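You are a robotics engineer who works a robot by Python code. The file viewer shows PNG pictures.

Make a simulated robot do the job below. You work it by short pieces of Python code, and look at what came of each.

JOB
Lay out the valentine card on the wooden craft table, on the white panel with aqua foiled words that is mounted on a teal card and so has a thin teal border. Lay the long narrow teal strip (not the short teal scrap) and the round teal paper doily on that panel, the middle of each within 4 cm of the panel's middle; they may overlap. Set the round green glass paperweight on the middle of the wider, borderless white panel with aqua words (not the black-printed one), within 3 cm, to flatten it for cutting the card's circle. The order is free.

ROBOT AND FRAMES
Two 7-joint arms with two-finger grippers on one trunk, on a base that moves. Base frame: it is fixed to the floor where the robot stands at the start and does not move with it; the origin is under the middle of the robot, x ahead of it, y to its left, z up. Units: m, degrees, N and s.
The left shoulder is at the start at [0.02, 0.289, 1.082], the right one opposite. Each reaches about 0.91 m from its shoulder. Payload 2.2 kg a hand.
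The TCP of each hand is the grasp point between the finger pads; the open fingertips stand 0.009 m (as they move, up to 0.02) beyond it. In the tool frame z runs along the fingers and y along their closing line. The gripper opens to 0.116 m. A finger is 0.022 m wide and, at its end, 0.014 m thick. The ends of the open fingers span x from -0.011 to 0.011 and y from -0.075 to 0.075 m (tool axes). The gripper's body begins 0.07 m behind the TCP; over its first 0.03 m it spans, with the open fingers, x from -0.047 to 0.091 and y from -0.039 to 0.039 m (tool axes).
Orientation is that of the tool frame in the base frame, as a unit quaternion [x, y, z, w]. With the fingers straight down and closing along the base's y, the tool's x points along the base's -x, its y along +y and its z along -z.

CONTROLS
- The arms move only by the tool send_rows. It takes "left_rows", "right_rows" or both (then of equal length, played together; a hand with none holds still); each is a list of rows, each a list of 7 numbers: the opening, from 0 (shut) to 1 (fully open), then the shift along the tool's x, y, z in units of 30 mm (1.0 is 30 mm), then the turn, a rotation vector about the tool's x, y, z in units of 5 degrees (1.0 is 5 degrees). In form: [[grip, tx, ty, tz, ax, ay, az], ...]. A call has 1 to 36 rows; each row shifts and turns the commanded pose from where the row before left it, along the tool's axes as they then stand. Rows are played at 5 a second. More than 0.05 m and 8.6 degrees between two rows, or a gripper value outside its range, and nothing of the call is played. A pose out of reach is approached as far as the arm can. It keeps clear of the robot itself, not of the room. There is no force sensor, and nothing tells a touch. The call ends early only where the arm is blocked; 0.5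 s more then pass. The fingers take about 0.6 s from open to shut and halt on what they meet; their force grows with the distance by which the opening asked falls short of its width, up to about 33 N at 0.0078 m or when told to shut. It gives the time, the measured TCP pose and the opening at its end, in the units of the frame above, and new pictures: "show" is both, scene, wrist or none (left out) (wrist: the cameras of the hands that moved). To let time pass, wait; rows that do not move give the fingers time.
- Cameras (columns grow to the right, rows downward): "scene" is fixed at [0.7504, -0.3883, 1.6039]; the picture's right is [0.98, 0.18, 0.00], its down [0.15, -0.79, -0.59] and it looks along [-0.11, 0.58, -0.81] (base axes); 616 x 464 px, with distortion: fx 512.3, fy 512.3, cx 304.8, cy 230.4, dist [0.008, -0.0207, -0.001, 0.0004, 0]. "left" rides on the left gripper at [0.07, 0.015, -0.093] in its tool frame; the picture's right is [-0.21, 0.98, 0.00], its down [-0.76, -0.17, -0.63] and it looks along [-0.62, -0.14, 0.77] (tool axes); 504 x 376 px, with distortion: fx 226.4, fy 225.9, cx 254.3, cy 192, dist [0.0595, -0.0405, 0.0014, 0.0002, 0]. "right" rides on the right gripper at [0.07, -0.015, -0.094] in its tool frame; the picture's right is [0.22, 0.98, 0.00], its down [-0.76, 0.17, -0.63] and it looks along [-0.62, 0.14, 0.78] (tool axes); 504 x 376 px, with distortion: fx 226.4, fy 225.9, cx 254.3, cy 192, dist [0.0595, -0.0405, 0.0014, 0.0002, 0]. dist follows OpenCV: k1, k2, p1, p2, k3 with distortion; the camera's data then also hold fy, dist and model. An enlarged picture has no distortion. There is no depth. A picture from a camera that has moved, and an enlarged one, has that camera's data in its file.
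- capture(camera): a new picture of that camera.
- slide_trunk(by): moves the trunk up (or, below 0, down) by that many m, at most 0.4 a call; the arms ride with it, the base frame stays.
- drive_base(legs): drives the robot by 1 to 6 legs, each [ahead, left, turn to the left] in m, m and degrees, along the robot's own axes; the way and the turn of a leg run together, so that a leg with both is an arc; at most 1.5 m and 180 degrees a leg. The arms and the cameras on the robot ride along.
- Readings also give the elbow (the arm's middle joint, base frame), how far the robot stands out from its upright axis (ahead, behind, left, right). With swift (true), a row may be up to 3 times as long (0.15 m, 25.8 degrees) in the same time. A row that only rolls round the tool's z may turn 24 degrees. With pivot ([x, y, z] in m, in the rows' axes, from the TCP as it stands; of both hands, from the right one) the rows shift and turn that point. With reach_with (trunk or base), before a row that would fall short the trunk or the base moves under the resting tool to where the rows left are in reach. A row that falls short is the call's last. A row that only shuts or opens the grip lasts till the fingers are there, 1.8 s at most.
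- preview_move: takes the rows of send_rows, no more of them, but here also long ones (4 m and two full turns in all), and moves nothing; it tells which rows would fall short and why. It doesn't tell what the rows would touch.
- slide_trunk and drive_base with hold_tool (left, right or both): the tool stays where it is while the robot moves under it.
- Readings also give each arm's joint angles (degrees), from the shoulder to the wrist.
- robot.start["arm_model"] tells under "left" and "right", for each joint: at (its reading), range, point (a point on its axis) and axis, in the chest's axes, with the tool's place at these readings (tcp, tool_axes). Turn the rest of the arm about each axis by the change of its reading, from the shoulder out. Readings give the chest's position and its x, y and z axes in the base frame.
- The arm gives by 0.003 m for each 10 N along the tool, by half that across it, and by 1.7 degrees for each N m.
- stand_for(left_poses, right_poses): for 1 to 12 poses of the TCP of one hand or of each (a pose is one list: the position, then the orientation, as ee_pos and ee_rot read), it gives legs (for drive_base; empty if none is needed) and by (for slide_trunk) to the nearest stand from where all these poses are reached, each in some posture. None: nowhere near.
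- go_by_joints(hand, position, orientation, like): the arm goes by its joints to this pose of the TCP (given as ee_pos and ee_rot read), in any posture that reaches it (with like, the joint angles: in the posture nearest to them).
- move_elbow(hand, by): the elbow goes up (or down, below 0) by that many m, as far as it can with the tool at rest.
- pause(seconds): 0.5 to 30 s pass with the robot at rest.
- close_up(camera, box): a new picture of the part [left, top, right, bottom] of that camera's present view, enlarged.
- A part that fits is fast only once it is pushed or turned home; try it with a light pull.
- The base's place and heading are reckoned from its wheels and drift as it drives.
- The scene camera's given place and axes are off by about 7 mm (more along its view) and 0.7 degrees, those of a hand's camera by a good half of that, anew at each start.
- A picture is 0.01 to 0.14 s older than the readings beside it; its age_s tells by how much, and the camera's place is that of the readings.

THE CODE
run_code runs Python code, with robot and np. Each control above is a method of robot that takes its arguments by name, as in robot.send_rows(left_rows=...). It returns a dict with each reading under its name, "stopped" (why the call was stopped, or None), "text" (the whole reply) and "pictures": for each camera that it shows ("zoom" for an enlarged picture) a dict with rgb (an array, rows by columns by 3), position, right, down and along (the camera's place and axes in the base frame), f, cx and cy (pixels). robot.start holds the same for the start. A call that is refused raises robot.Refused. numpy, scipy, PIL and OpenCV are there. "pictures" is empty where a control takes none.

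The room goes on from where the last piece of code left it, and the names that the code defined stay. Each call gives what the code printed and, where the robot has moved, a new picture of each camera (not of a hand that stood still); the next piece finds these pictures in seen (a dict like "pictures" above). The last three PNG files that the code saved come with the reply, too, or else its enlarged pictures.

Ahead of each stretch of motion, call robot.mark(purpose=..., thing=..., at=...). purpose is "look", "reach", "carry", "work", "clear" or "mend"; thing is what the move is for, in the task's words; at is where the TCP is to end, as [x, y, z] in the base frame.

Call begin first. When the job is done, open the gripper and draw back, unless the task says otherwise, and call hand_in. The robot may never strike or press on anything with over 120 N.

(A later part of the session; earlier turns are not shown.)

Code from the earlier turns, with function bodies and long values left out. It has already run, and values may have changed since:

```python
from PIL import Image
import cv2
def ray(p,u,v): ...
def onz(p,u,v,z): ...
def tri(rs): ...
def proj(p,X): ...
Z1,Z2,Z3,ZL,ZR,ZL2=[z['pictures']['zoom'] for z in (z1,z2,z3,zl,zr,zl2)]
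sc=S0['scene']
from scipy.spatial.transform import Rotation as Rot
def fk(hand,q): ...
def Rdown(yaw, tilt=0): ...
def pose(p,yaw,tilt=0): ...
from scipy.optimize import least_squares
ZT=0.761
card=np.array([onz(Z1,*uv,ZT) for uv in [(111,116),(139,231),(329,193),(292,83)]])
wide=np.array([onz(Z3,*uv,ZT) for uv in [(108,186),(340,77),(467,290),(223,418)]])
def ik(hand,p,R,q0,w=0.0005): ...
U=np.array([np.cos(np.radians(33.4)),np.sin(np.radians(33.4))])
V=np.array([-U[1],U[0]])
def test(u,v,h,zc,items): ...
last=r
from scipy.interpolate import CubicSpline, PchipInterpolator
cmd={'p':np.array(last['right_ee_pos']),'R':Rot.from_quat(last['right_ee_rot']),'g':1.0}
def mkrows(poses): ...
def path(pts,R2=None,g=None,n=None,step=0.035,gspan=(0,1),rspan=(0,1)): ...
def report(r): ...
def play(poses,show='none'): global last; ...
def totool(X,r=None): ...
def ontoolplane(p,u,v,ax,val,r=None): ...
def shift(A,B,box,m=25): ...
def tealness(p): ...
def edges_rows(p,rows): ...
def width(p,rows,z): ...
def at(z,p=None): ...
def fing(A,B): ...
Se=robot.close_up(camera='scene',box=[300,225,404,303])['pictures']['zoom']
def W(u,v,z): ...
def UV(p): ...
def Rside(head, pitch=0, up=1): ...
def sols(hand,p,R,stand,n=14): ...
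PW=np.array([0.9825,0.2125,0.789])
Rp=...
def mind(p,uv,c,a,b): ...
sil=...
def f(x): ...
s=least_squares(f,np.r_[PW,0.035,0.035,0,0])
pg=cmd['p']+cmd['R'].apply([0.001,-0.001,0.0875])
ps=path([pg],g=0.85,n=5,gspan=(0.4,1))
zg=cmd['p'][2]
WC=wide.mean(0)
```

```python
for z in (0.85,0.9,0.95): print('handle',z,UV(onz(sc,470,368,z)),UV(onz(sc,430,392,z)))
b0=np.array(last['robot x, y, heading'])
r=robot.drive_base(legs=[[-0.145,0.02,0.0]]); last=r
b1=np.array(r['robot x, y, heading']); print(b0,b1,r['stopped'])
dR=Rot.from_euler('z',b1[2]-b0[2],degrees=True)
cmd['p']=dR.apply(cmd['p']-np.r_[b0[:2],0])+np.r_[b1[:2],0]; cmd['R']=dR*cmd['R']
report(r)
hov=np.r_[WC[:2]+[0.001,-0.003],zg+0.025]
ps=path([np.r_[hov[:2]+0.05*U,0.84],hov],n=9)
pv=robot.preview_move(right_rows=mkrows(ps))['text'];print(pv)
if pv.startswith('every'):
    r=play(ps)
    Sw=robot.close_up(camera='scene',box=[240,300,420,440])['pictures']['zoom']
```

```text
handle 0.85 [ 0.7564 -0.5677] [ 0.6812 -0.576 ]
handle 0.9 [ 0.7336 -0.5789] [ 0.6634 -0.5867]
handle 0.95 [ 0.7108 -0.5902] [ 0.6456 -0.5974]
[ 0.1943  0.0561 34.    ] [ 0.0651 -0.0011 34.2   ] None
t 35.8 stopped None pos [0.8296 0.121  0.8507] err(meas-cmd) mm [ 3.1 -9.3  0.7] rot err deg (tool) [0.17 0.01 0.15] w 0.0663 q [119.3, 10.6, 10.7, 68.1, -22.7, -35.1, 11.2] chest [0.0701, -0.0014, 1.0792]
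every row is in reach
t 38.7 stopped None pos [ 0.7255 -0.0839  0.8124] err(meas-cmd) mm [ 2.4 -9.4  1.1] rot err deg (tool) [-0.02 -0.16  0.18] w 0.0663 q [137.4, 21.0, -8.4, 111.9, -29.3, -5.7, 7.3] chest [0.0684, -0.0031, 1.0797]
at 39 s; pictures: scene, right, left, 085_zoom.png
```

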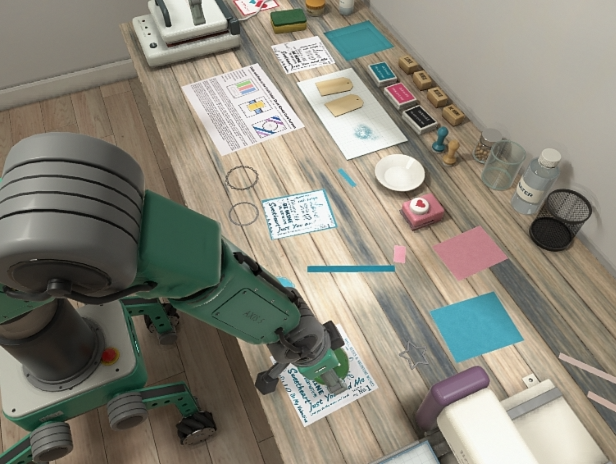

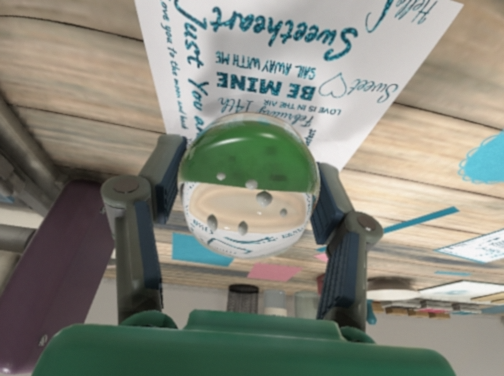

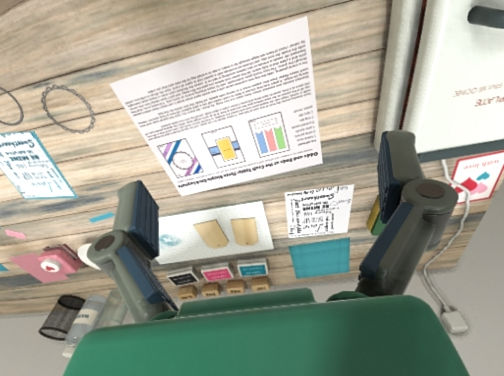

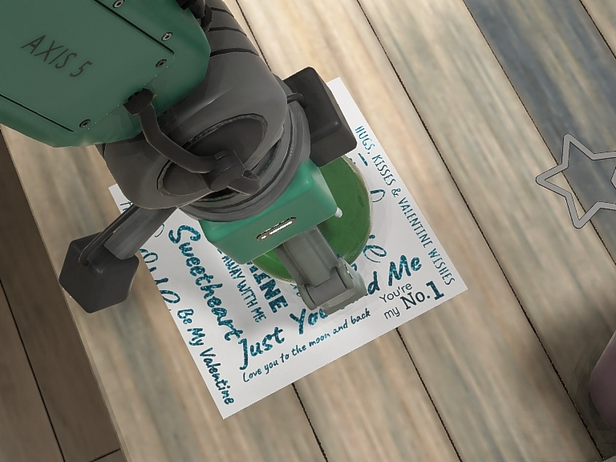

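```python
cmd['p']=cmd['p']+np.array([0.0025,-0.0093,0.0]); cmd['R']=cmd['R']*Rot.from_rotvec([0,0,np.radians(0.18)])
print('scene centre',onz(Sw,305,221,0.814),'panel',WC, 'proj tcp',proj(Sw,np.array(last['right_ee_pos'])+[0,0,0.002]))
Ww=seen['right']
print('corner a by wrist',onz(Ww,463,3,ZT),onz(Ww,463,3,0.764),wide[0])
print('edge d-c',[onz(Ww,*uv,0.763) for uv in [(134,0),(160,125)]],wide[3],wide[2])
print('edge a-b',[onz(Ww,*uv,0.763) for uv in [(463,3),(342,168)]],wide[0],wide[1])
```

```text
scene centre [ 0.7322 -0.0817  0.814 ] panel [ 0.7221 -0.0715  0.761 ] proj tcp [290.5742 222.6866]
corner a by wrist [ 0.623  -0.0697  0.761 ] [ 0.6237 -0.0717  0.764 ] [ 0.6268 -0.0614  0.761 ]
edge d-c [array([ 0.7209, -0.1628,  0.763 ]), array([ 0.7772, -0.124 ,  0.763 ])] [ 0.7076 -0.1656  0.761 ] [ 0.8169 -0.0816  0.761 ]
edge a-b [array([ 0.6235, -0.0711,  0.763 ]), array([ 0.7079, -0.0067,  0.763 ])] [ 0.6268 -0.0614  0.761 ] [0.737  0.0227 0.761 ]
at 39 s; pictures: none, as the robot has not moved
```

```python
pp=np.r_[cmd['p'][:2]+[-0.006,0.005],zg-0.001]
r=play(path([pp+[0,0,0.006],pp],n=4))
```

```text
t 39.9 stopped None pos [ 0.7175 -0.0769  0.7884] err(meas-cmd) mm [-2.1  1.9  3.1] rot err deg (tool) [-0.02 -0.16  0.  ] w 0.0663 q [133.4, 19.2, -8.2, 112.1, -28.4, -1.4, 8.2] chest [0.0684, -0.0031, 1.0797]
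at 40 s; pictures: scene, right
```

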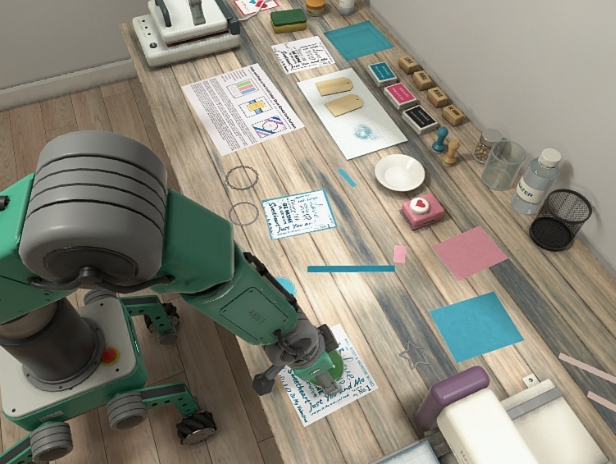

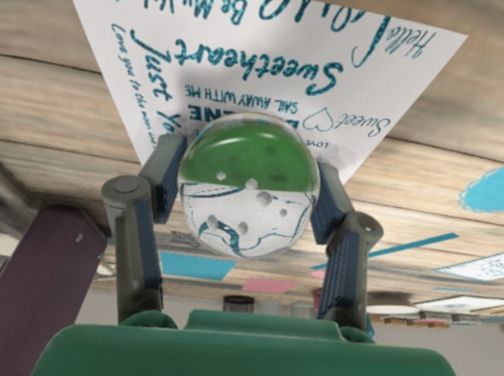

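```python
robot.mark(purpose='clear',thing='round green glass paperweight',at=[0.70,-0.085,0.87])
up=cmd['p']-0.085*cmd['R'].apply([0,0,1])
ps=[(cmd['p'],cmd['R'],0.7),(cmd['p'],cmd['R'],0.85),(cmd['p'],cmd['R'],0.85)]
cmd_g=cmd['g']; cmd['g']=0.85
ps+=path([up],n=4)
r=play(ps)
DO=np.array([0.6135,0.0637,ZT]); off=np.array([-0.004,-0.006,0])
tp=np.r_[DO[:2]+off[:2]+0.014*U,0.812]
robot.mark(purpose='reach',thing='round teal paper doily',at=[float(tp[0]),float(tp[1]),0.78])
ps=path([np.r_[0.5*(up[:2]+tp[:2]),0.872],tp],Rdown(33.4),g=0.09,gspan=(0.1,0.9),n=8)
pv=robot.preview_move(right_rows=mkrows(ps))['text'];print(pv)
if pv.startswith('every'):
    r=play(ps)
    Sx=robot.close_up(camera='scene',box=[240,300,420,440])['pictures']['zoom']
    Rx=robot.close_up(camera='right',box=[130,0,390,195])['pictures']['zoom']
```

```text
t 42.2 stopped None pos [ 0.6947 -0.0923  0.868 ] err(meas-cmd) mm [-3.   1.   1.8] rot err deg (tool) [-0.02 -0.16  0.  ] w 0.0974 q [148.2, 19.9, -10.7, 119.3, -28.5, -8.9, 6.7] chest [0.0673, -0.0022, 1.0791]
every row is in reach
t 44.9 stopped None pos [0.6177 0.0646 0.8117] err(meas-cmd) mm [-3.5 -0.8 -0.3] rot err deg (tool) [0.22 0.07 0.27] w 0.0091 q [132.1, 3.5, 8.6, 104.6, -18.8, -29.1, 20.6] chest [0.067, -0.0013, 1.0794]
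at 45 s; pictures: scene, right, 092_zoom.png, 093_zoom.png
```

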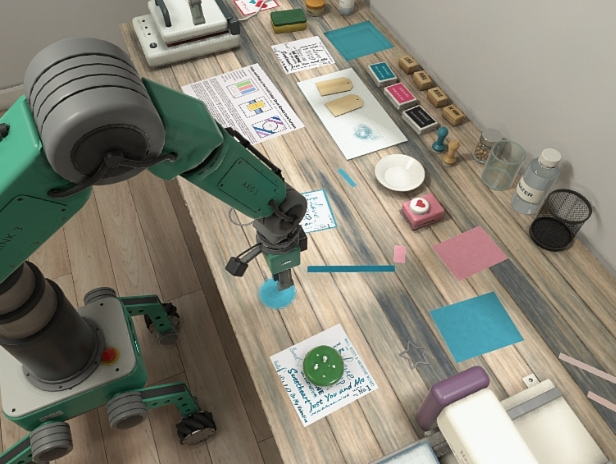

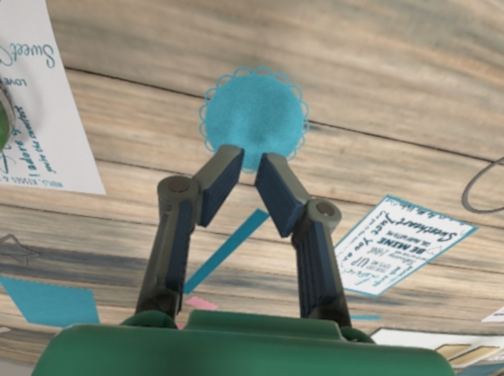

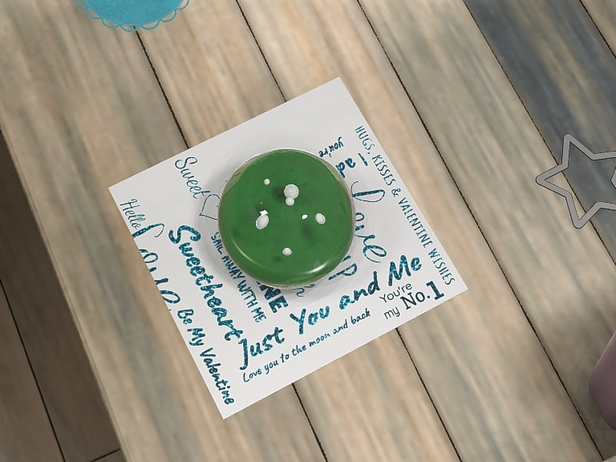

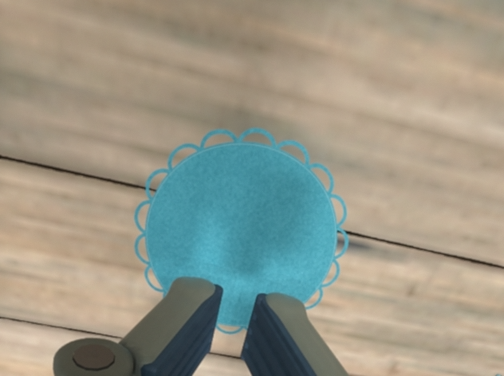

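```python
print('paperweight offset',onz(Sx,286.5,218,0.788)-WC)
def circ(P):
    P=np.array(P)[:,:2]; s=least_squares(lambda x:np.linalg.norm(P-x[:2],axis=1)-x[2],np.r_[P.mean(0),0.03]); return s.x
cz=circ([onz(Rx,*uv,0.764) for uv in [(146,235),(240,143),(337,228),(172,170),(311,168),(322,283),(158,280)]])
dt=totool(np.r_[cz[:2],0.764]); print(cz,dt)
# want the doily's middle 14 mm toward +x of the tool, centred in y (camera bias -2 mm)
sh=cmd['R'].apply([dt[0]-0.014,dt[1]+0.002,0]); pd=cmd['p']+sh; pd[2]=0.7765
Sy0=robot.close_up(camera='scene',box=[195,250,315,340])['pictures']['zoom']
r=play(path([np.r_[pd[:2],0.792],np.r_[pd[:2],0.781]],n=4)+[(pd,cmd['R'],cmd['g'])])
Wd0=robot.close_up(camera='right',box=[130,30,390,225])['pictures']['zoom']
robot.mark(purpose='work',thing='round teal paper doily',at=list(map(float,pd-np.r_[0.087*U,0])))
r=play(path([pd-np.r_[0.03*U,0]],n=3))
Wd1=robot.close_up(camera='right',box=[130,30,390,225])['pictures']['zoom']
Sy1=robot.close_up(camera='scene',box=[195,250,315,340])['pictures']['zoom']
```

```text
paperweight offset [ 0.0002 -0.0003  0.027 ]
[0.6121 0.0578 0.0318] [ 0.0084 -0.0024  0.0477]
t 46.2 stopped None pos [0.6235 0.0677 0.7808] err(meas-cmd) mm [-2.6 -0.5  4.3] rot err deg (tool) [ 0.4  -0.12  0.16] w 0.0093 q [127.3, 2.8, 8.0, 101.8, -18.9, -26.9, 20.4] chest [0.0655, -0.0016, 1.0795]
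t 47.2 stopped None pos [0.6015 0.0533 0.7808] err(meas-cmd) mm [0.4 1.7 4.3] rot err deg (tool) [ 0.21 -0.3   0.05] w 0.009 q [129.6, 2.0, 7.2, 108.0, -18.9, -22.4, 21.4] chest [0.0659, -0.0011, 1.0793]
at 47 s; pictures: scene, right, 097_zoom.png, 099_zoom.png, 100_zoom.png
```

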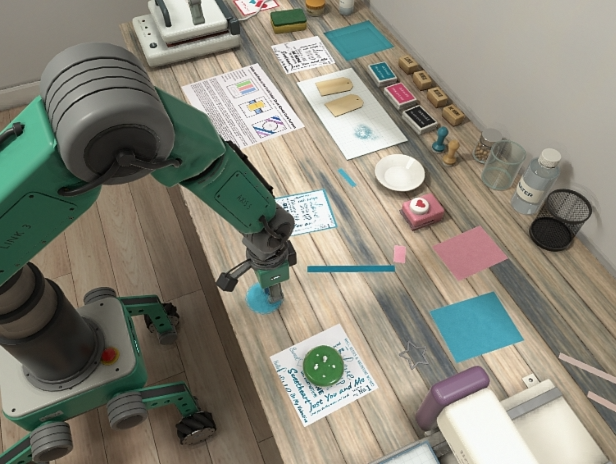

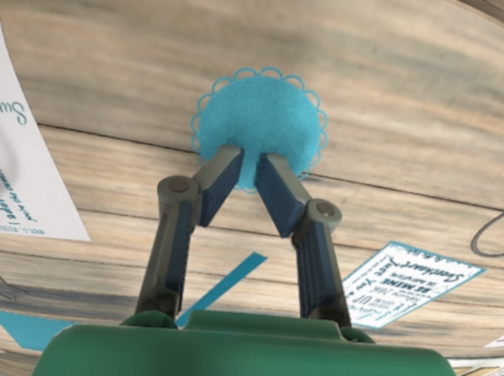

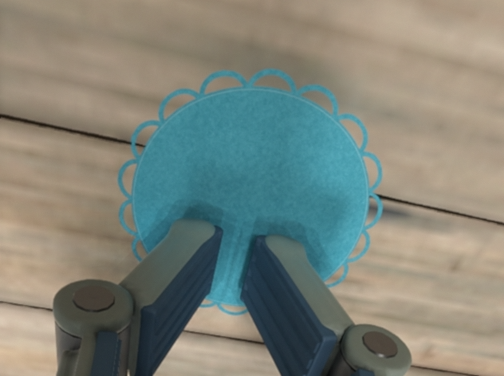

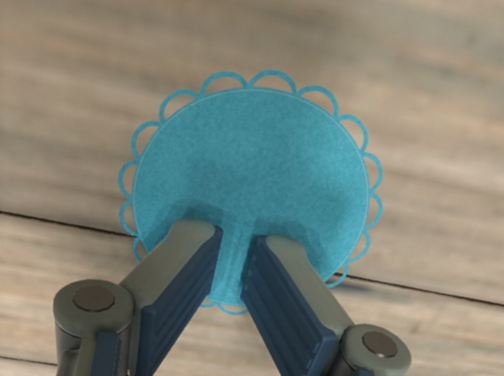

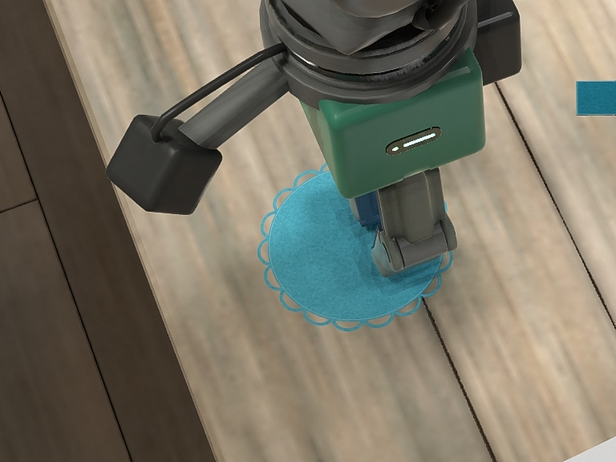

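```python
c1=circ([onz(Sy1,*uv,ZT) for uv in [(269,250),(283,204),(318,177),(290,296),(350,319),(412,303),(440,265)]]); print(c1,UV(c1))
G=Sy1['rgb'].astype(float).sum(2)
for v in (30,300,440):
    u0=int(57+v*167/462); print(v,u0-16,np.round(G[v-2:v+3,u0-16:u0+12:2].mean(0)).astype(int), UV(onz(Sy1,u0,v,ZT)))
rem=UV(c1)[0]-(0.4505+0.013); print(rem)
r=play(path([cmd['p']-np.r_[rem*U,0]],n=5))
Wd2=robot.close_up(camera='right',box=[150,40,370,205])['pictures']['zoom']
Sy2=robot.close_up(camera='scene',box=[185,265,289,343])['pictures']['zoom']
```

```text
[0.5921 0.0497 0.0317] [ 0.5217 -0.2845]
30 51 [174 190 299 384 378 384 468 476 476 471 463 476 494 513] [ 0.4508 -0.1554]
300 149 [150 149 146 281 352 442 431 421 443 438 427 422 414 414] [ 0.4503 -0.2799]
440 200 [146 151 155 147 281 309 364 359 375 407 421 424 418 410] [ 0.4502 -0.3382]
0.05816340652733132
t 48.6 stopped None pos [0.5528 0.0195 0.7815] err(meas-cmd) mm [ 0.3 -0.1  5. ] rot err deg (tool) [ 0.21 -0.3   0.05] w 0.009 q [133.5, -0.4, 5.9, 120.0, -18.5, -13.7, 23.1] chest [0.0658, -0.0011, 1.0793]
at 49 s; pictures: scene, right, 103_zoom.png, 104_zoom.png
```

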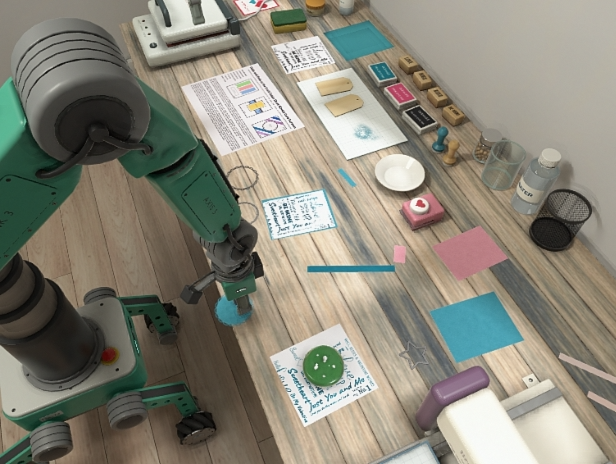

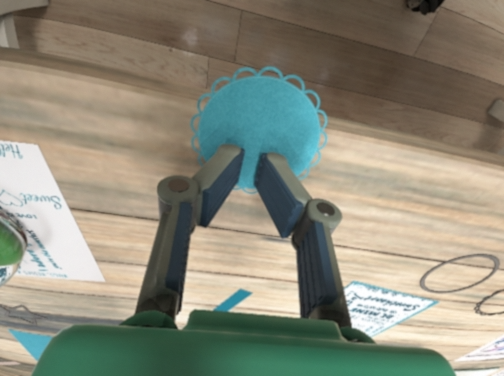

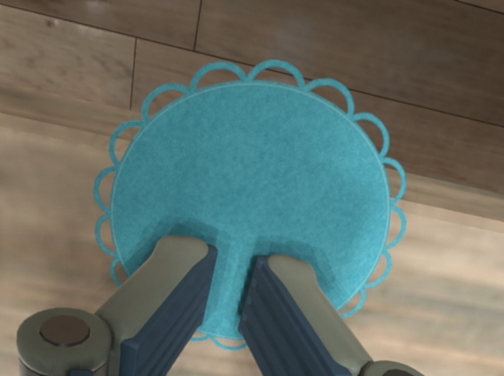

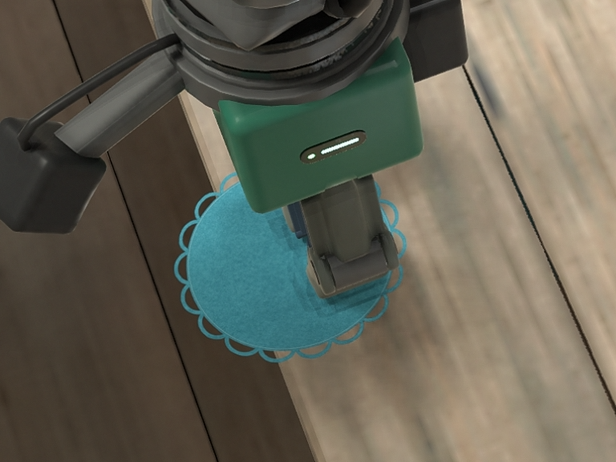

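```python
c2=circ([onz(Sy2,*uv,ZT) for uv in [(187,268),(200,222),(225,190),(207,316),(276,350),(350,333),(386,290)]]); print('scene',c2,UV(c2))
print('top edge',UV(onz(Sy2,327,460,ZT)),UV(onz(Sy2,221,190,ZT)),'outer',UV(onz(Sy2,317,460,ZT)),UV(onz(Sy2,211,190,ZT)))
cw=circ([onz(Wd2,*uv,0.764) for uv in [(111,205),(143,128),(248,81),(355,120),(390,205),(368,280),(124,262)]]); print('wrist',cw,UV(cw))
print('top edge',UV(onz(Wd2,0,112,0.764)),UV(onz(Wd2,503,222,0.764)),'lower',[UV(onz(Wd2,0,90,z)) for z in (0.76,0.75,0.74,0.73)],UV(onz(Wd2,503,197,0.74)))
print('tcp',UV(np.array(last['right_ee_pos'])))
Image.fromarray(cv2.resize(Wd2['rgb'][160:260,380:504],None,fx=5,fy=5,interpolation=cv2.INTER_CUBIC)).save('edge.png')
```

```text
scene [0.543  0.0173 0.0323] [ 0.4629 -0.2845]
top edge [ 0.4511 -0.3529] [ 0.4492 -0.254 ] outer [ 0.4484 -0.3517] [ 0.4463 -0.2528]
wrist [0.5377 0.0107 0.0315] [ 0.4548 -0.2871]
top edge [ 0.4404 -0.3414] [ 0.4404 -0.2322] lower [array([ 0.4375, -0.3426]), array([ 0.4408, -0.3463]), array([ 0.4441, -0.3499]), array([ 0.4473, -0.3536])] [ 0.4426 -0.2208]
tcp [ 0.4722 -0.288 ]
at 49 s; pictures: edge.png
```

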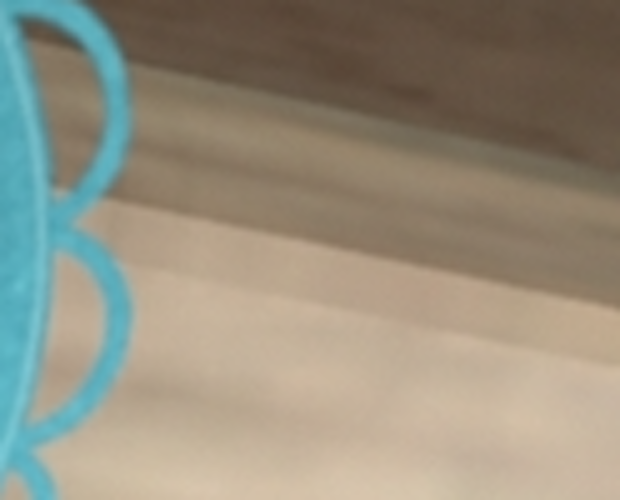

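```python
r=play([(cmd['p']-np.r_[0.005*U,0],cmd['R'],cmd['g'])])
sp=np.array([onz(Se,*uv,ZT) for uv in [(44,242),(44,281),(564,276),(558,238)]]); SC=sp.mean(0); dS=sp[2]+sp[3]-sp[0]-sp[1]; dS/=np.linalg.norm(dS); ys=np.degrees(np.arctan2(dS[1],dS[0])); print(SC,ys,UV(SC))
off=np.r_[-0.008*U-0.001*V,0]
tp=SC+off+0.018*dS; tp[2]=0.805
robot.mark(purpose='reach',thing='long narrow teal strip',at=[float(tp[0]),float(tp[1]),0.78])
p0=cmd['p'].copy()
first=[(p0+[0,0,0.005],cmd['R'],cmd['g']),(p0+[0,0,0.018],cmd['R'],cmd['g'])]
sv=dict(cmd); cmd['p']=first[-1][0]
ps=first+path([p0+np.r_[0.03*U,0.042],np.r_[0.5*(p0[:2]+tp[:2]),0.83],tp],Rdown(ys),g=0.0,n=9)
cmd.update(sv)
pv=robot.preview_move(right_rows=mkrows(ps))['text'];print(pv)
if pv.startswith('every'):
    r=play(ps)
    Rx=robot.close_up(camera='right',box=[130,0,400,240])['pictures']['zoom']
    Sy3=robot.close_up(camera='scene',box=[185,265,289,343])['pictures']['zoom']
```

```text
t 49.2 stopped None pos [0.5477 0.0183 0.7806] err(meas-cmd) mm [-0.7  1.4  4.1] rot err deg (tool) [ 0.21 -0.3   0.05] w 0.009 q [133.8, -0.6, 5.8, 120.9, -18.4, -13.1, 23.3] chest [0.0657, -0.0011, 1.0794]
[0.7418 0.1408 0.761 ] 11.227542442230579 [ 0.6968 -0.2909]
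every row is in reach
t 51.9 stopped None pos [0.7516 0.1378 0.8061] err(meas-cmd) mm [-1.8 -1.2  1.1] rot err deg (tool) [ 0.24 -0.09  0.09] w 0.0 q [114.4, 1.9, 7.1, 63.7, -9.4, -51.0, 30.1] chest [0.0686, -0.0005, 1.079]
at 52 s; pictures: scene, right, 109_zoom.png, 110_zoom.png
```

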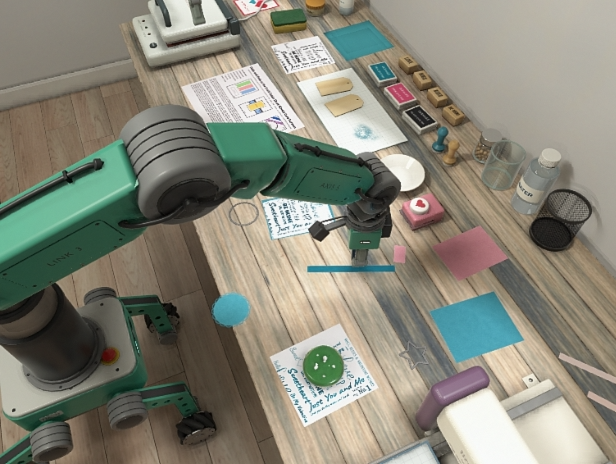

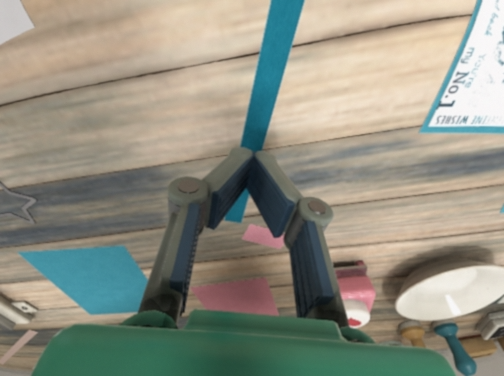

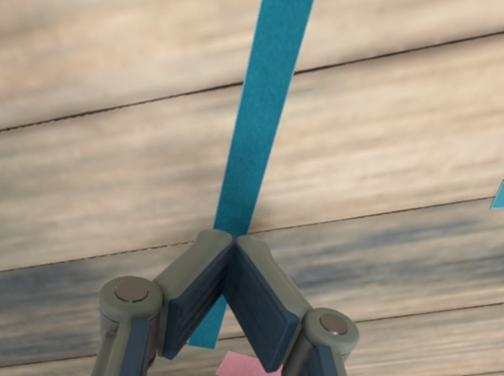

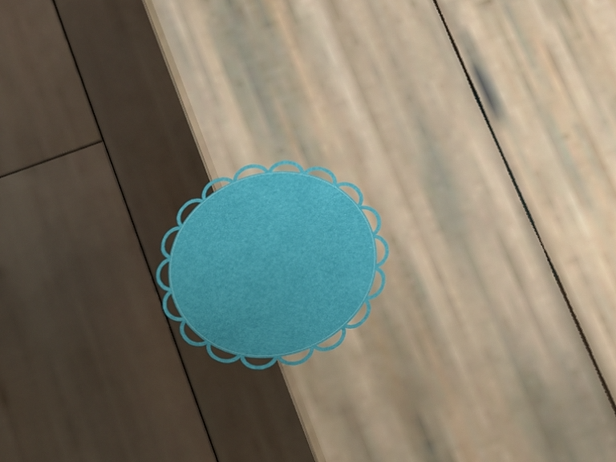

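```python
c3=circ([onz(Sy3,*uv,ZT) for uv in [(169,272),(186,220),(275,172),(350,202),(376,255),(345,322),(262,356),(185,318)]]); print('doily',c3,UV(c3))
mid=[totool(onz(Rx,*uv,0.764)) for uv in [(287,0),(233.5,222),(202,346.5)]]; print(mid)
print('finger mid',ontoolplane(Rx,235.5,238,0,0.011))
dy=np.interp(0,[mid[2][0],mid[1][0],mid[0][0]],[mid[2][1],mid[1][1],mid[0][1]])+0.0018; print(dy)
pd=cmd['p']+cmd['R'].apply([0,dy,0]); pd[2]=0.7765
r=play(path([np.r_[pd[:2],0.79],np.r_[pd[:2],0.781]],n=3)+[(pd,cmd['R'],0.0)])
Ws0=robot.close_up(camera='right',box=[130,0,400,270])['pictures']['zoom']
# goal: strip's middle at u=0.468, v=-0.178 (scene), axis 40 deg right of the table's normal
yg=33.4-40; dg=np.array([np.cos(np.radians(yg)),np.sin(np.radians(yg)),0])
goal=W(0.468,-0.178,pd[2])+ (pd-(SC+0.018*dS))*[1,1,0] +0.018*dg
robot.mark(purpose='work',thing='long narrow teal strip',at=list(map(float,goal)))
full=path([goal],Rdown(yg),n=14)
print(robot.preview_move(right_rows=mkrows(full))['text'])
r=play(full[:4])
Ws1=robot.close_up(camera='right',box=[130,0,400,270])['pictures']['zoom']
```

```text
doily [0.5373 0.0138 0.0315] [ 0.4562 -0.2843]
[array([ 0.0746, -0.0001,  0.042 ]), array([ 0.0026, -0.0003,  0.0421]), array([-0.0736, -0.0013,  0.0422])]
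finger mid [ 0.011  -0.0014  0.0138]
0.0014535751254985704
t 53.1 stopped None pos [0.7516 0.1412 0.7793] err(meas-cmd) mm [-1.5  0.7  2.8] rot err deg (tool) [ 0.02 -0.23  0.09] w 0.0 q [111.1, 1.4, 6.9, 61.6, -9.3, -49.6, 30.1] chest [0.0674, -0.001, 1.0812]
every row is in reach
t 54.3 stopped None pos [0.6951 0.1333 0.7786] err(meas-cmd) mm [1.  1.6 2.1] rot err deg (tool) [ 0.04 -0.57 -0.04] w 0.0 q [118.3, -1.6, 5.9, 78.2, -7.5, -39.8, 37.0] chest [0.067, -0.0008, 1.0811]
at 54 s; pictures: scene, right, 113_zoom.png, 116_zoom.png
```

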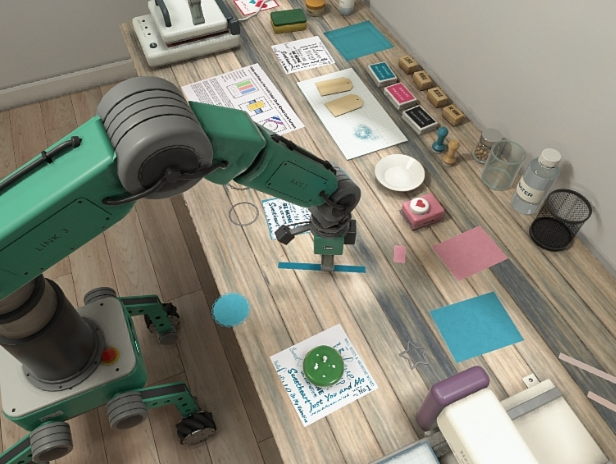

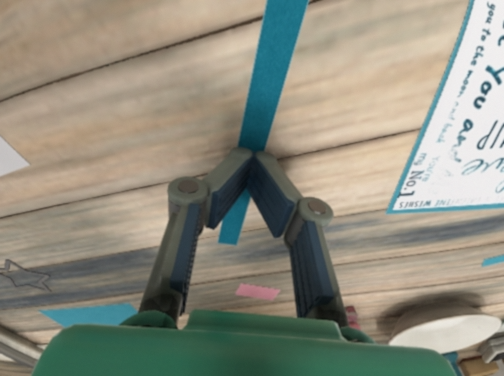

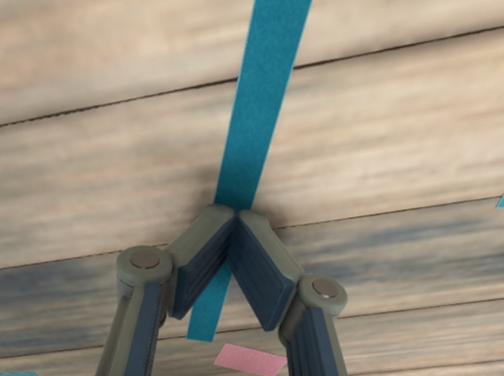

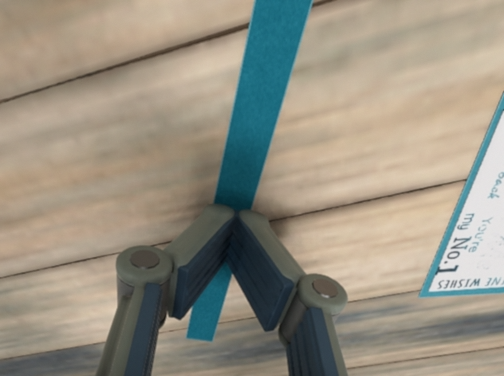

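```python
r=play([(p+[0,0,-0.0005],R,g) for p,R,g in full[4:]])
Sz=robot.close_up(camera='scene',box=[150,200,310,330])['pictures']['zoom']
Ws2=robot.close_up(camera='right',box=[130,0,400,270])['pictures']['zoom']
```

```text
t 56.7 stopped None pos [0.4996 0.1044 0.78  ] err(meas-cmd) mm [-0.6  1.3  4. ] rot err deg (tool) [-0.01 -0.23  0.05] w 0.0 q [133.8, -14.9, 11.8, 115.1, 4.6, -16.6, 55.3] chest [0.0667, -0.0006, 1.0817]
at 57 s; pictures: scene, right, 119_zoom.png, 120_zoom.png
```

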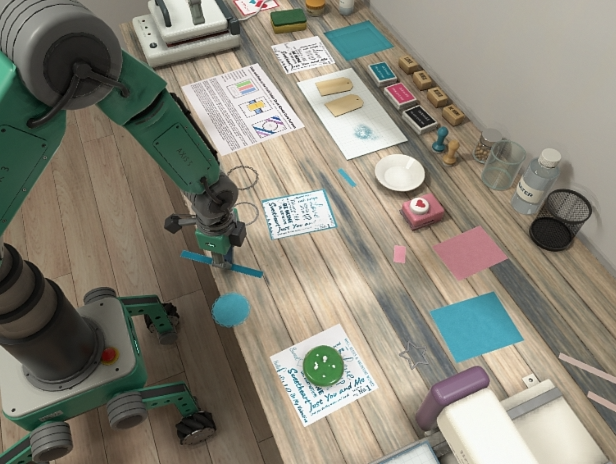

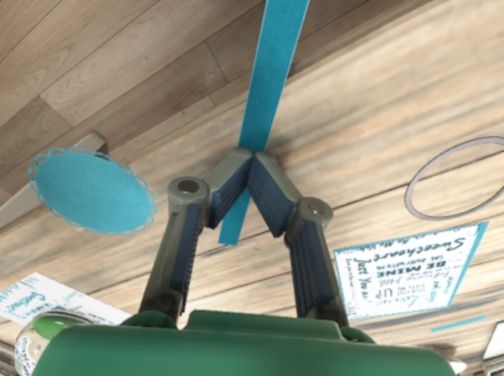

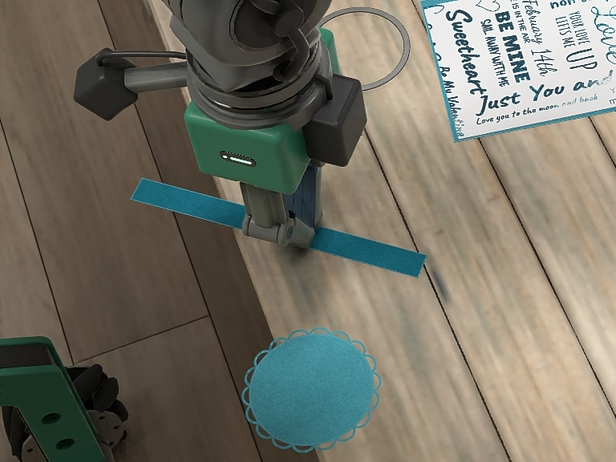

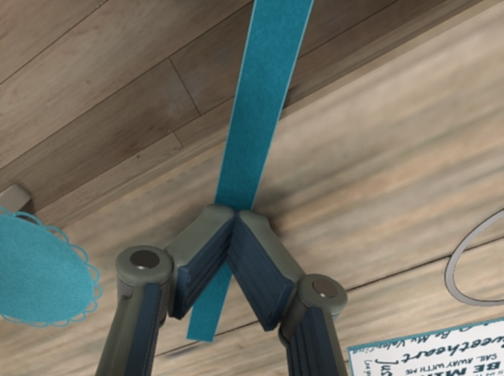

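```python
sp=np.array([onz(Sz,*uv,ZT) for uv in [(141,179),(131,198),(419,277),(427,256)]]); SC=sp.mean(0); dS=sp[2]+sp[3]-sp[0]-sp[1]; dS/=np.linalg.norm(dS); print('strip',UV(SC),np.degrees(np.arctan2(dS[1],dS[0]))-33.4,[UV(x) for x in sp])
ew=[UV(onz(Ws2,*uv,0.7615)) for uv in [(130,167),(470,5)]]; print('edge by wrist',ew)
Ww=seen['right']
cardW=np.array([onz(Ww,*uv,0.764) for uv in [(335,249),(489,222),(448,306),(346,322)]]); print('card by wrist',cardW.mean(0),UV(cardW.mean(0)),'scene',UV(card.mean(0)))
def dirv(h): return np.r_[np.cos(np.radians(33.4+h)),np.sin(np.radians(33.4+h)),0]
hD=25
CD=W(0.4497,-0.2850,0.7625)
pinD=CD-(0.019+0.019)*dirv(hD); preD=pinD-0.045*dirv(hD)
p0=cmd['p'].copy()
first=[(p0+[0,0,0.005],cmd['R'],0.0),(p0+[0,0,0.02],cmd['R'],0.0)]
sv=dict(cmd); cmd['p']=first[-1][0]
ps=first+path([W(0.45,-0.205,0.835),W(0.385,-0.29,0.815),preD],Rside(33.4+hD),g=0.28,n=18,gspan=(0.2,0.8),rspan=(0.0,0.95))
cmd.update(sv)
rows=mkrows(ps); print(np.abs(np.array(rows)).max(0), max(np.linalg.norm(x[4:])*5 for x in rows))
pv=robot.preview_move(right_rows=rows);print(pv['text'],[k for k in pv])
ext=ps+[(pinD,Rside(33.4+hD),0.28),(pinD+[0,0,0.05],Rside(33.4+hD),0.28),(W(0.62,-0.14,0.82),Rside(33.4+35,40),0)]
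print(robot.preview_move(right_rows=mkrows(ext))['text'])
st=(UV(np.array([0.0667,-0.0006]))[0],UV(np.array([0.0667,-0.0006]))[1],34.2,1.08)
q=np.array(last['right_joint angles'])
Rb_=Rot.from_euler('z',34.2,degrees=True)
for p,R,g in ext:
    pl=Rb_.inv().apply(p-np.array([0.0667,-0.0006,1.08])); q,e,pts=ik('right',pl,(Rb_.inv()*R).as_matrix(),q)
    print(np.round(q),round(e,3),np.round(pts[3],2),np.round(pts[5],2))
```

```text
strip [ 0.4694 -0.1834] -40.04490479980673 [array([ 0.4088, -0.1239]), array([ 0.4004, -0.134 ]), array([ 0.53  , -0.2432]), array([ 0.5385, -0.2325])]
edge by wrist [array([ 0.4332, -0.2096]), array([ 0.4404, -0.0993])]
card by wrist [0.6106 0.2474 0.764 ] [ 0.6459 -0.1296] scene [ 0.6554 -0.1267]
[0.28   0.1589 0.515  0.5    1.3409 0.2973 0.2973] 7.026158416924199
right hand would fall short: row 9, 10, 11, 12, 13, 14, 15, 16, 17, 18, 19 (row 9: joint 4 at its end (1 is at the shoulder); short by 0.003 m and 1.0 degrees; another posture of the arm reaches the last pose; with reach_with the robot looks for a place from which the rows are in reach) ['stopped', 'text', 'right hand would fall short', 'pictures']
right hand would fall short: row 9, 10, 11, 12, 13, 14, 15, 16, 17, 18, 19, 20, 21, 22, 23 (row 9: joint 4 at its end (1 is at the shoulder); short by 0.003 m and 1.0 degrees; another posture of the arm reaches the last pose; with reach_with the robot looks for a place from which the rows are in reach)
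[133. -15.  12. 115.   4. -17.  55.] 0.0 [ 0.29 -0.19  0.22] [ 0.42 -0.16 -0.09]
[136. -14.  12. 115.   4. -19.  55.] 0.0 [ 0.28 -0.19  0.23] [ 0.42 -0.16 -0.08]
[137. -13.  13. 118.   5. -16.  55.] 0.0 [ 0.28 -0.2   0.24] [ 0.41 -0.16 -0.07]
[139. -10.  13. 121.   5. -11.  54.] 0.0 [ 0.27 -0.22  0.25] [ 0.39 -0.17 -0.06]
[141.  -8.  14. 126.   5.  -5.  54.] 0.0 [ 0.27 -0.23  0.26] [ 0.37 -0.19 -0.05]
[142.  -4.  15. 130.   4.   2.  54.] 0.0 [ 0.26 -0.26  0.27] [ 0.35 -0.2  -0.05]
[142.   0.  15. 135.   3.  11.  53.] 0.0 [ 0.26 -0.28  0.27] [ 0.33 -0.22 -0.05]
[141.   5.  14. 140.  -0.  22.  52.] 0.0 [ 0.27 -0.31  0.26] [ 0.3  -0.24 -0.06]
[106.  54.  56. 142.  47.  53. -28.] 0.009 [ 0.25 -0.57  0.05] [ 0.29 -0.26 -0.07]
[ 77.  65.  83. 142.  44.  56. -42.] 0.025 [ 0.19 -0.61 -0.04] [ 0.29 -0.29 -0.09]
[ 60.  72.  94. 142.  35.  45. -46.] 0.037 [ 0.14 -0.63 -0.07] [ 0.27 -0.32 -0.12]
[ 42.  79. 102. 142.  10.  30. -34.] 0.04 [ 0.09 -0.64 -0.07] [ 0.24 -0.36 -0.17]
[ 42.  82.  91. 142. -32.  29.  -0.] 0.036 [ 0.07 -0.65 -0.06] [ 0.21 -0.37 -0.2 ]
[ 39.  82.  86. 142. -55.  37.  16.] 0.027 [ 0.06 -0.65 -0.06] [ 0.18 -0.37 -0.22]
[ 34.  82.  85. 142. -65.  44.  22.] 0.017 [ 0.06 -0.65 -0.07] [ 0.15 -0.37 -0.24]
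[ 31.  81.  85. 142. -70.  50.  24.] 0.004 [ 0.06 -0.64 -0.08] [ 0.14 -0.36 -0.25]
[ 28.  79.  84. 139. -78.  55.  29.] 0.0 [ 0.06 -0.64 -0.09] [ 0.13 -0.37 -0.27]
[ 27.  77.  83. 135. -85.  59.  34.] 0.0 [ 0.06 -0.64 -0.1 ] [ 0.13 -0.37 -0.3 ]
[ 26.  76.  83. 133. -87.  61.  37.] 0.0 [ 0.07 -0.63 -0.11] [ 0.13 -0.37 -0.31]
[ 26.  75.  82. 131. -88.  61.  38.] 0.0 [ 0.07 -0.63 -0.11] [ 0.13 -0.37 -0.32]
[ 29.  71.  85. 129. -82.  58.  35.] 0.0 [ 0.09 -0.62 -0.13] [ 0.17 -0.35 -0.32]
[ 32.  76.  87. 137. -76.  56.  31.] 0.0 [ 0.08 -0.63 -0.1 ] [ 0.17 -0.35 -0.27]
[ 89.  39.  70. 112.  32.  40. -19.] 0.0 [ 0.32 -0.5  -0.01] [ 0.43 -0.2  -0.13]
at 57 s; pictures: scene
```

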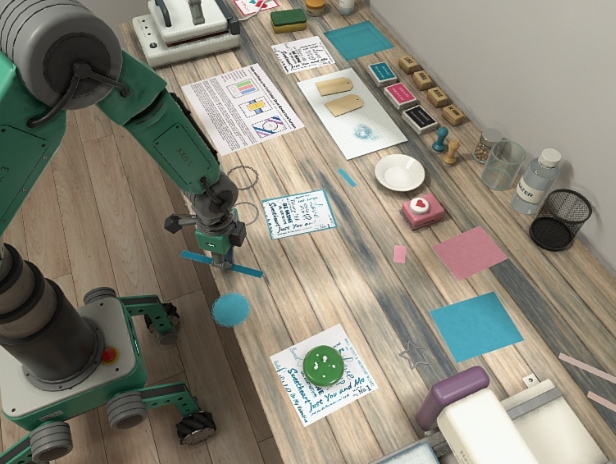

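```python
from scipy.spatial.transform import RotationSpline
def keypath(keys,n,start=None):
    # keys: (p,R,g); one smooth path through them
    s0=start or (cmd['p'],cmd['R'],cmd['g']); K=[s0]+keys
    d=[max(np.linalg.norm(b[0]-a[0])/0.035,np.degrees((a[1].inv()*b[1]).magnitude())/7)+1e-6 for a,b in zip(K,K[1:])]
    s=np.r_[0,np.cumsum(d)]
    fp=PchipInterpolator(s,np.array([k[0] for k in K])); fg=PchipInterpolator(s,[k[2] for k in K])
    rv=np.array([(K[0][1].inv()*k[1]).as_rotvec() for k in K]); fr=PchipInterpolator(s,rv)
    out=[]
    for i in range(1,n+1):
        t=i/n; e=(0.55*t+0.45*(3*t*t-2*t**3))*s[-1]
        out.append((fp(e),K[0][1]*Rot.from_rotvec(fr(e)),float(np.clip(fg(e),0,1))))
    return out
sh=np.array([0.0667,-0.0006,1.08])+Rb_.apply([0.016,-0.29,0])
def wd(ps): return np.round([np.linalg.norm(p-0.2076*R.apply([0,0,1])-sh) for p,R,g in ps],3)
def variant(hD):
    pinD=CD-0.038*dirv(hD); preD=pinD-0.04*dirv(hD)
    Rm=Rside(33.4+62,42)
    ps=first+keypath([(W(0.455,-0.27,0.812),Rm,0.1),(W(0.405,-0.335,0.795),Rside(33.4+hD+8,12),0.28),(preD,Rside(33.4+hD),0.28)],19,start=first[-1])
    return ps,pinD,preD
for hD in (30,40,50):
    ps,pinD,preD=variant(hD); rows=mkrows(ps)
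    print(hD,wd(ps),max(np.linalg.norm(x[4:])*5 for x in rows))
    ext=ps+[(pinD,Rside(33.4+hD),0.28),(pinD+[0,0,0.03],Rside(33.4+hD),0.28),(W(0.5,-0.24,0.83),Rside(33.4+hD,12),0),(W(0.62,-0.14,0.81),Rside(33.4+hD,40),0)]
    print(robot.preview_move(right_rows=mkrows(ext))['text'])
```

```text
30 [0.432 0.429 0.418 0.407 0.395 0.383 0.372 0.362 0.354 0.347 0.343 0.339
 0.332 0.325 0.32  0.319 0.321 0.327 0.336 0.346 0.357] 6.886247223259831
every row is in reach
40 [0.432 0.429 0.42  0.41  0.399 0.388 0.376 0.366 0.357 0.35  0.345 0.342
 0.338 0.336 0.337 0.34  0.346 0.353 0.362 0.372 0.381] 6.17883250095166
every row is in reach
50 [0.432 0.429 0.42  0.41  0.399 0.388 0.377 0.366 0.357 0.35  0.345 0.342
 0.341 0.344 0.35  0.36  0.371 0.382 0.392 0.402 0.41 ] 6.058184450746801
every row is in reach
at 57 s; pictures: scene
```

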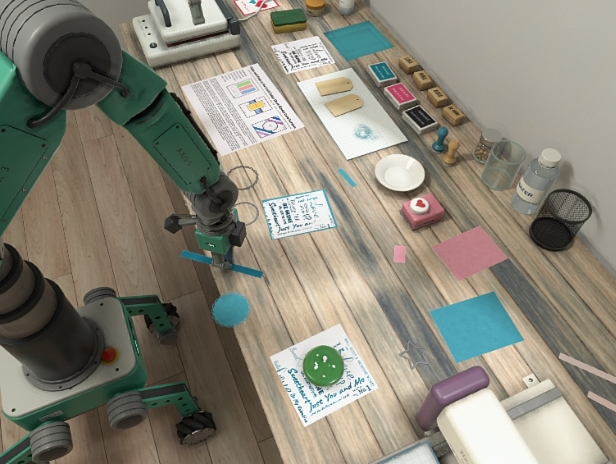

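```python
def toolpts(g):
    h=0.058*g; P=[]
    for s in (-1,1):
        for x in (-0.011,0,0.011):
            for y in (h,h+0.007,h+0.014):
                P+=[[x,s*y,z] for z in (0.020,0.005,-0.015)]
            P+=[[x,s*(h+0.021),-0.025]]
    F=np.array(P)
    Bd=np.array([[x,y,z] for x in (-0.047,0,0.047) for y in (-0.039,0.039) for z in (-0.07,-0.1)]+[[x,y,z] for x in (0.091,0.11) for y in (-0.039,0.01) for z in (-0.08,-0.12)]+[[-0.085,y,z] for y in (-0.025,0.025) for z in (-0.10,-0.15)]+[[0.055*np.cos(a),0.055*np.sin(a),z] for a in np.arange(8)*np.pi/4 for z in (-0.14,-0.21)])
    return F,Bd
UE=0.441
SCr=SC+np.r_[-0.007*U-0.001*V,0]; PWr=np.r_[WC[:2]-0.007*U,0.788]
def clear(ps,doily=True,strip=True):
    for p,R,g in ps:
        o=[]
        for X in toolpts(g):
            Xw=p+R.apply(X); u=Xw[:,:2]@U; dz=Xw[:,2]-ZT
            tb=np.where(u>UE,dz,np.hypot(UE-u,np.maximum(dz,0))).min()
            do=np.hypot(np.maximum(np.linalg.norm(Xw[:,:2]-CD[:2],axis=1)-0.036,0),dz).min() if doily else 1
            a=(Xw-SCr)@dS; b_=(Xw-SCr)@np.array([-dS[1],dS[0],0])
            st=np.sqrt(np.maximum(abs(a)-0.085,0)**2+np.maximum(abs(b_)-0.0075,0)**2+dz**2).min() if strip else 1
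            pw=np.linalg.norm(Xw-PWr,axis=1).min()-0.036
            o.append(np.round(np.array([tb,do,st,pw])*1000).astype(int))
        print(np.round(np.r_[UV(p),p[2]],3),'fingers',o[0],'body',o[1])
hD=35; RD=Rside(33.4+hD)
pinD=CD-0.040*dirv(hD); preD=pinD-0.04*dirv(hD)
ps=first+keypath([(W(0.452,-0.268,0.818),Rside(33.4+62,42),0.03),(W(0.388,-0.335,0.795),Rside(33.4+hD+8,10),0.22),(preD,RD,0.28)],19,start=first[-1])
clear(ps+[(pinD,RD,0.28)]); print(wd(ps))
print(robot.preview_move(right_rows=mkrows(ps+[(pinD,RD,0.28)]))['text'])
```

```text
[ 0.474 -0.189  0.781] fingers [  0  46   0 224] body [ 90  91  94 182]
[ 0.474 -0.189  0.796] fingers [ 15  48  15 226] body [105 106 109 189]
[ 0.475 -0.194  0.799] fingers [ 17  46  18 220] body [105 106 110 181]
[ 0.475 -0.2    0.803] fingers [ 20  44  21 213] body [105 105 112 173]
[ 0.475 -0.207  0.806] fingers [ 22  41  24 205] body [104 104 115 163]
[ 0.474 -0.215  0.809] fingers [ 25  38  28 197] body [102 102 118 152]
[ 0.473 -0.223  0.812] fingers [ 27  35  32 189] body [ 99  99 121 140]
[ 0.47  -0.233  0.815] fingers [ 29  33  38 180] body [ 96  96 126 128]
[ 0.466 -0.243  0.816] fingers [ 30  31  44 172] body [ 91  92 132 115]
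[ 0.461 -0.253  0.817] fingers [ 31  31  51 165] body [ 85  86 140 104]
[ 0.455 -0.263  0.818] fingers [ 32  32  60 159] body [ 78  81 148  95]
[ 0.448 -0.274  0.818] fingers [ 32  32  69 153] body [ 71  79 157  88]
[ 0.436 -0.289  0.816] fingers [ 30  29  84 150] body [ 62  82 173  87]
[ 0.422 -0.304  0.813] fingers [ 26  26 101 151] body [ 56  91 191  96]
[ 0.409 -0.318  0.809] fingers [ 27  21 117 155] body [ 59 103 209 111]
[ 0.398 -0.329  0.804] fingers [ 31  24 131 157] body [ 66 113 223 128]
[ 0.391 -0.334  0.799] fingers [ 34  28 138 158] body [ 73 119 227 143]
[ 0.388 -0.335  0.793] fingers [ 35  28 138 159] body [ 76 119 224 151]
[ 0.386 -0.334  0.784] fingers [ 34  26 136 160] body [ 80 118 217 157]
[ 0.385 -0.332  0.772] fingers [ 34  25 134 160] body [ 85 118 210 164]
[ 0.384 -0.331  0.762] fingers [ 34  28 134 161] body [ 87 120 204 169]
[ 0.417 -0.308  0.762] fingers [  1  15  95 155] body [ 54  83 166 138]
[0.432 0.429 0.419 0.409 0.397 0.385 0.373 0.362 0.352 0.344 0.339 0.335
 0.329 0.324 0.322 0.323 0.327 0.334 0.344 0.356 0.368]
every row is in reach
at 57 s; pictures: scene
```

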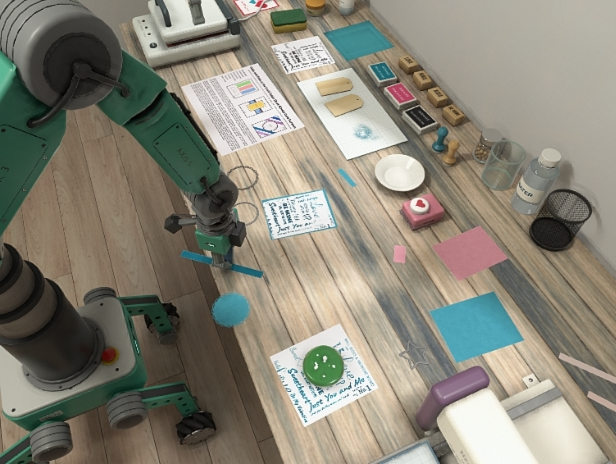

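```python
robot.mark(purpose='reach',thing='round teal paper doily',at=list(map(float,pinD)))
r=play(ps)
print(r['right_elbow'])
Sp=robot.close_up(camera='scene',box=[160,255,290,353])['pictures']['zoom']
Wp=robot.close_up(camera='right',box=[150,40,370,240])['pictures']['zoom']
```

```text
t 63.9 stopped None pos [ 0.5011 -0.064   0.762 ] err(meas-cmd) mm [-1.8  0.8 -0.5] rot err deg (tool) [-0.06 -0.16  0.09] w 0.0312 q [144.4, 112.9, -21.7, 128.0, -115.9, 30.6, 62.1] chest [0.0679, -0.0041, 1.0792]
[0.3747, -0.541, 0.9364]
at 64 s; pictures: scene, right, 132_zoom.png, 133_zoom.png
```

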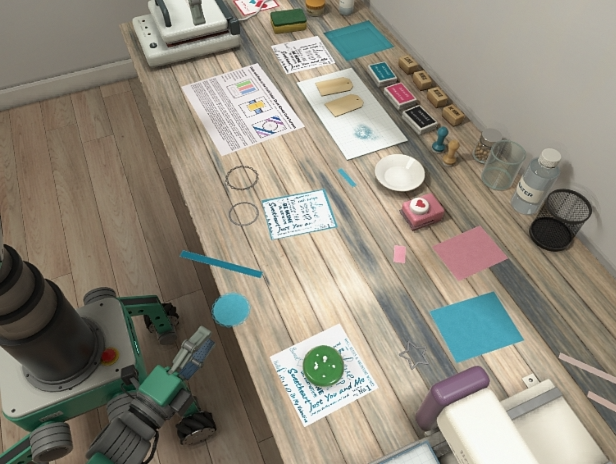

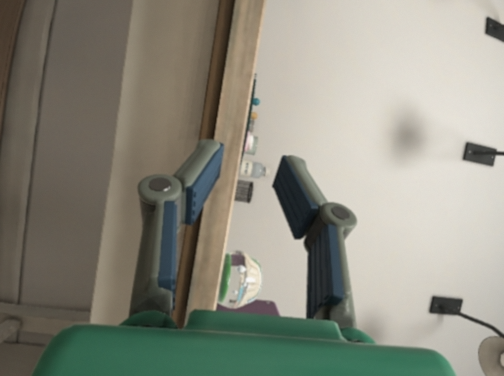

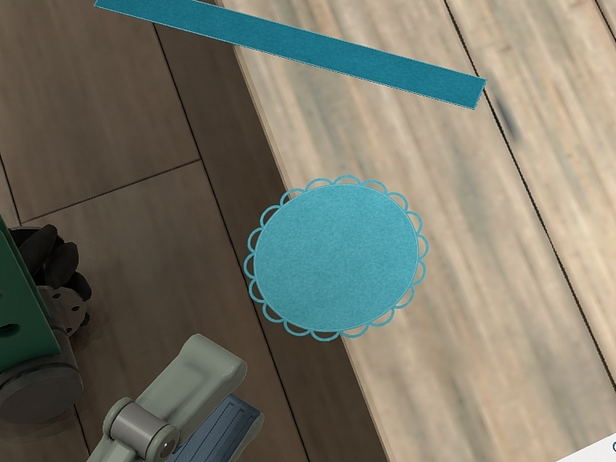

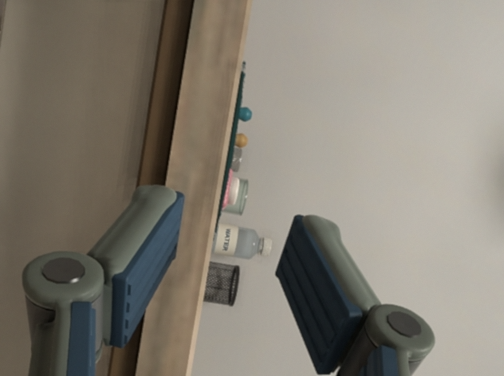

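```python
def onu(p,u,v,U0):
    o,d=ray(p,u,v); return o+d*(U0-o[:2]@U)/(d[:2]@U)
print('top edge z',[onu(Wp,*uv,0.4435) for uv in [(250,2),(205,290),(194,372)]])
print('doily rim',onu(Wp,243,107,0.418), [np.round(proj(Wp,CD+[0.0315*np.cos(a),0.0315*np.sin(a),-0.0013])) for a in np.radians([120,150,180,210,240,270,300])])
a1=onz(Sp,232,394,0.7464);a2=onz(Sp,262,411,0.7464); print('lower pad tip corners (scene)',UV(a1),UV(a2),np.linalg.norm(a1-a2))
Rm=Rot.from_quat(last['right_ee_rot']);pm=np.array(last['right_ee_pos'])
print('model',[UV(pm+Rm.apply([x,-0.0156,0.0185])) for x in (0.010,-0.010)])
print('upper tip (scene)',UV(onz(Sp,197,334,0.7895)),UV(onz(Sp,246,363,0.7895)))
print('pads by wrist',ontoolplane(Wp,185,193,0,0.011),ontoolplane(Wp,295,216,0,0.011))
```

```text
top edge z [array([0.4951, 0.0548, 0.7562]), array([ 0.5586, -0.0415,  0.7579]), array([ 0.5777, -0.0704,  0.7592])]
doily rim [0.5005 0.0002 0.7588] [array([248.,  81.]), array([252.,  74.]), array([252.,  92.]), array([246., 132.]), array([237., 179.]), array([228., 215.]), array([223., 230.])]
lower pad tip corners (scene) [ 0.4024 -0.317 ] [ 0.411  -0.3281] 0.01396438986458486
model [array([ 0.3926, -0.3105]), array([ 0.404 , -0.3269])]
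upper tip (scene) [ 0.3978 -0.3103] [ 0.4111 -0.3284]
pads by wrist [ 0.011  -0.0171  0.0158] [0.011  0.0149 0.0149]
at 64 s; pictures: none, as the robot has not moved
```

```python
pn=cmd['p']+np.r_[0.0322*U+0.0316*V,-0.0007]
r=play(path([pn],n=4,g=0.22))
Sp=robot.close_up(camera='scene',box=[180,265,284,343])['pictures']['zoom']
Wp=robot.close_up(camera='right',box=[190,90,330,230])['pictures']['zoom']
```

```text
t 65.1 stopped None pos [ 0.5121 -0.0216  0.762 ] err(meas-cmd) mm [-0.3 -0.9  0.2] rot err deg (tool) [-0.2  -0.34 -0.21] w 0.0245 q [153.5, 122.2, -23.9, 126.5, -114.7, 20.4, 58.3] chest [0.0661, -0.0033, 1.0816]
at 65 s; pictures: scene, right, 136_zoom.png, 137_zoom.png
```

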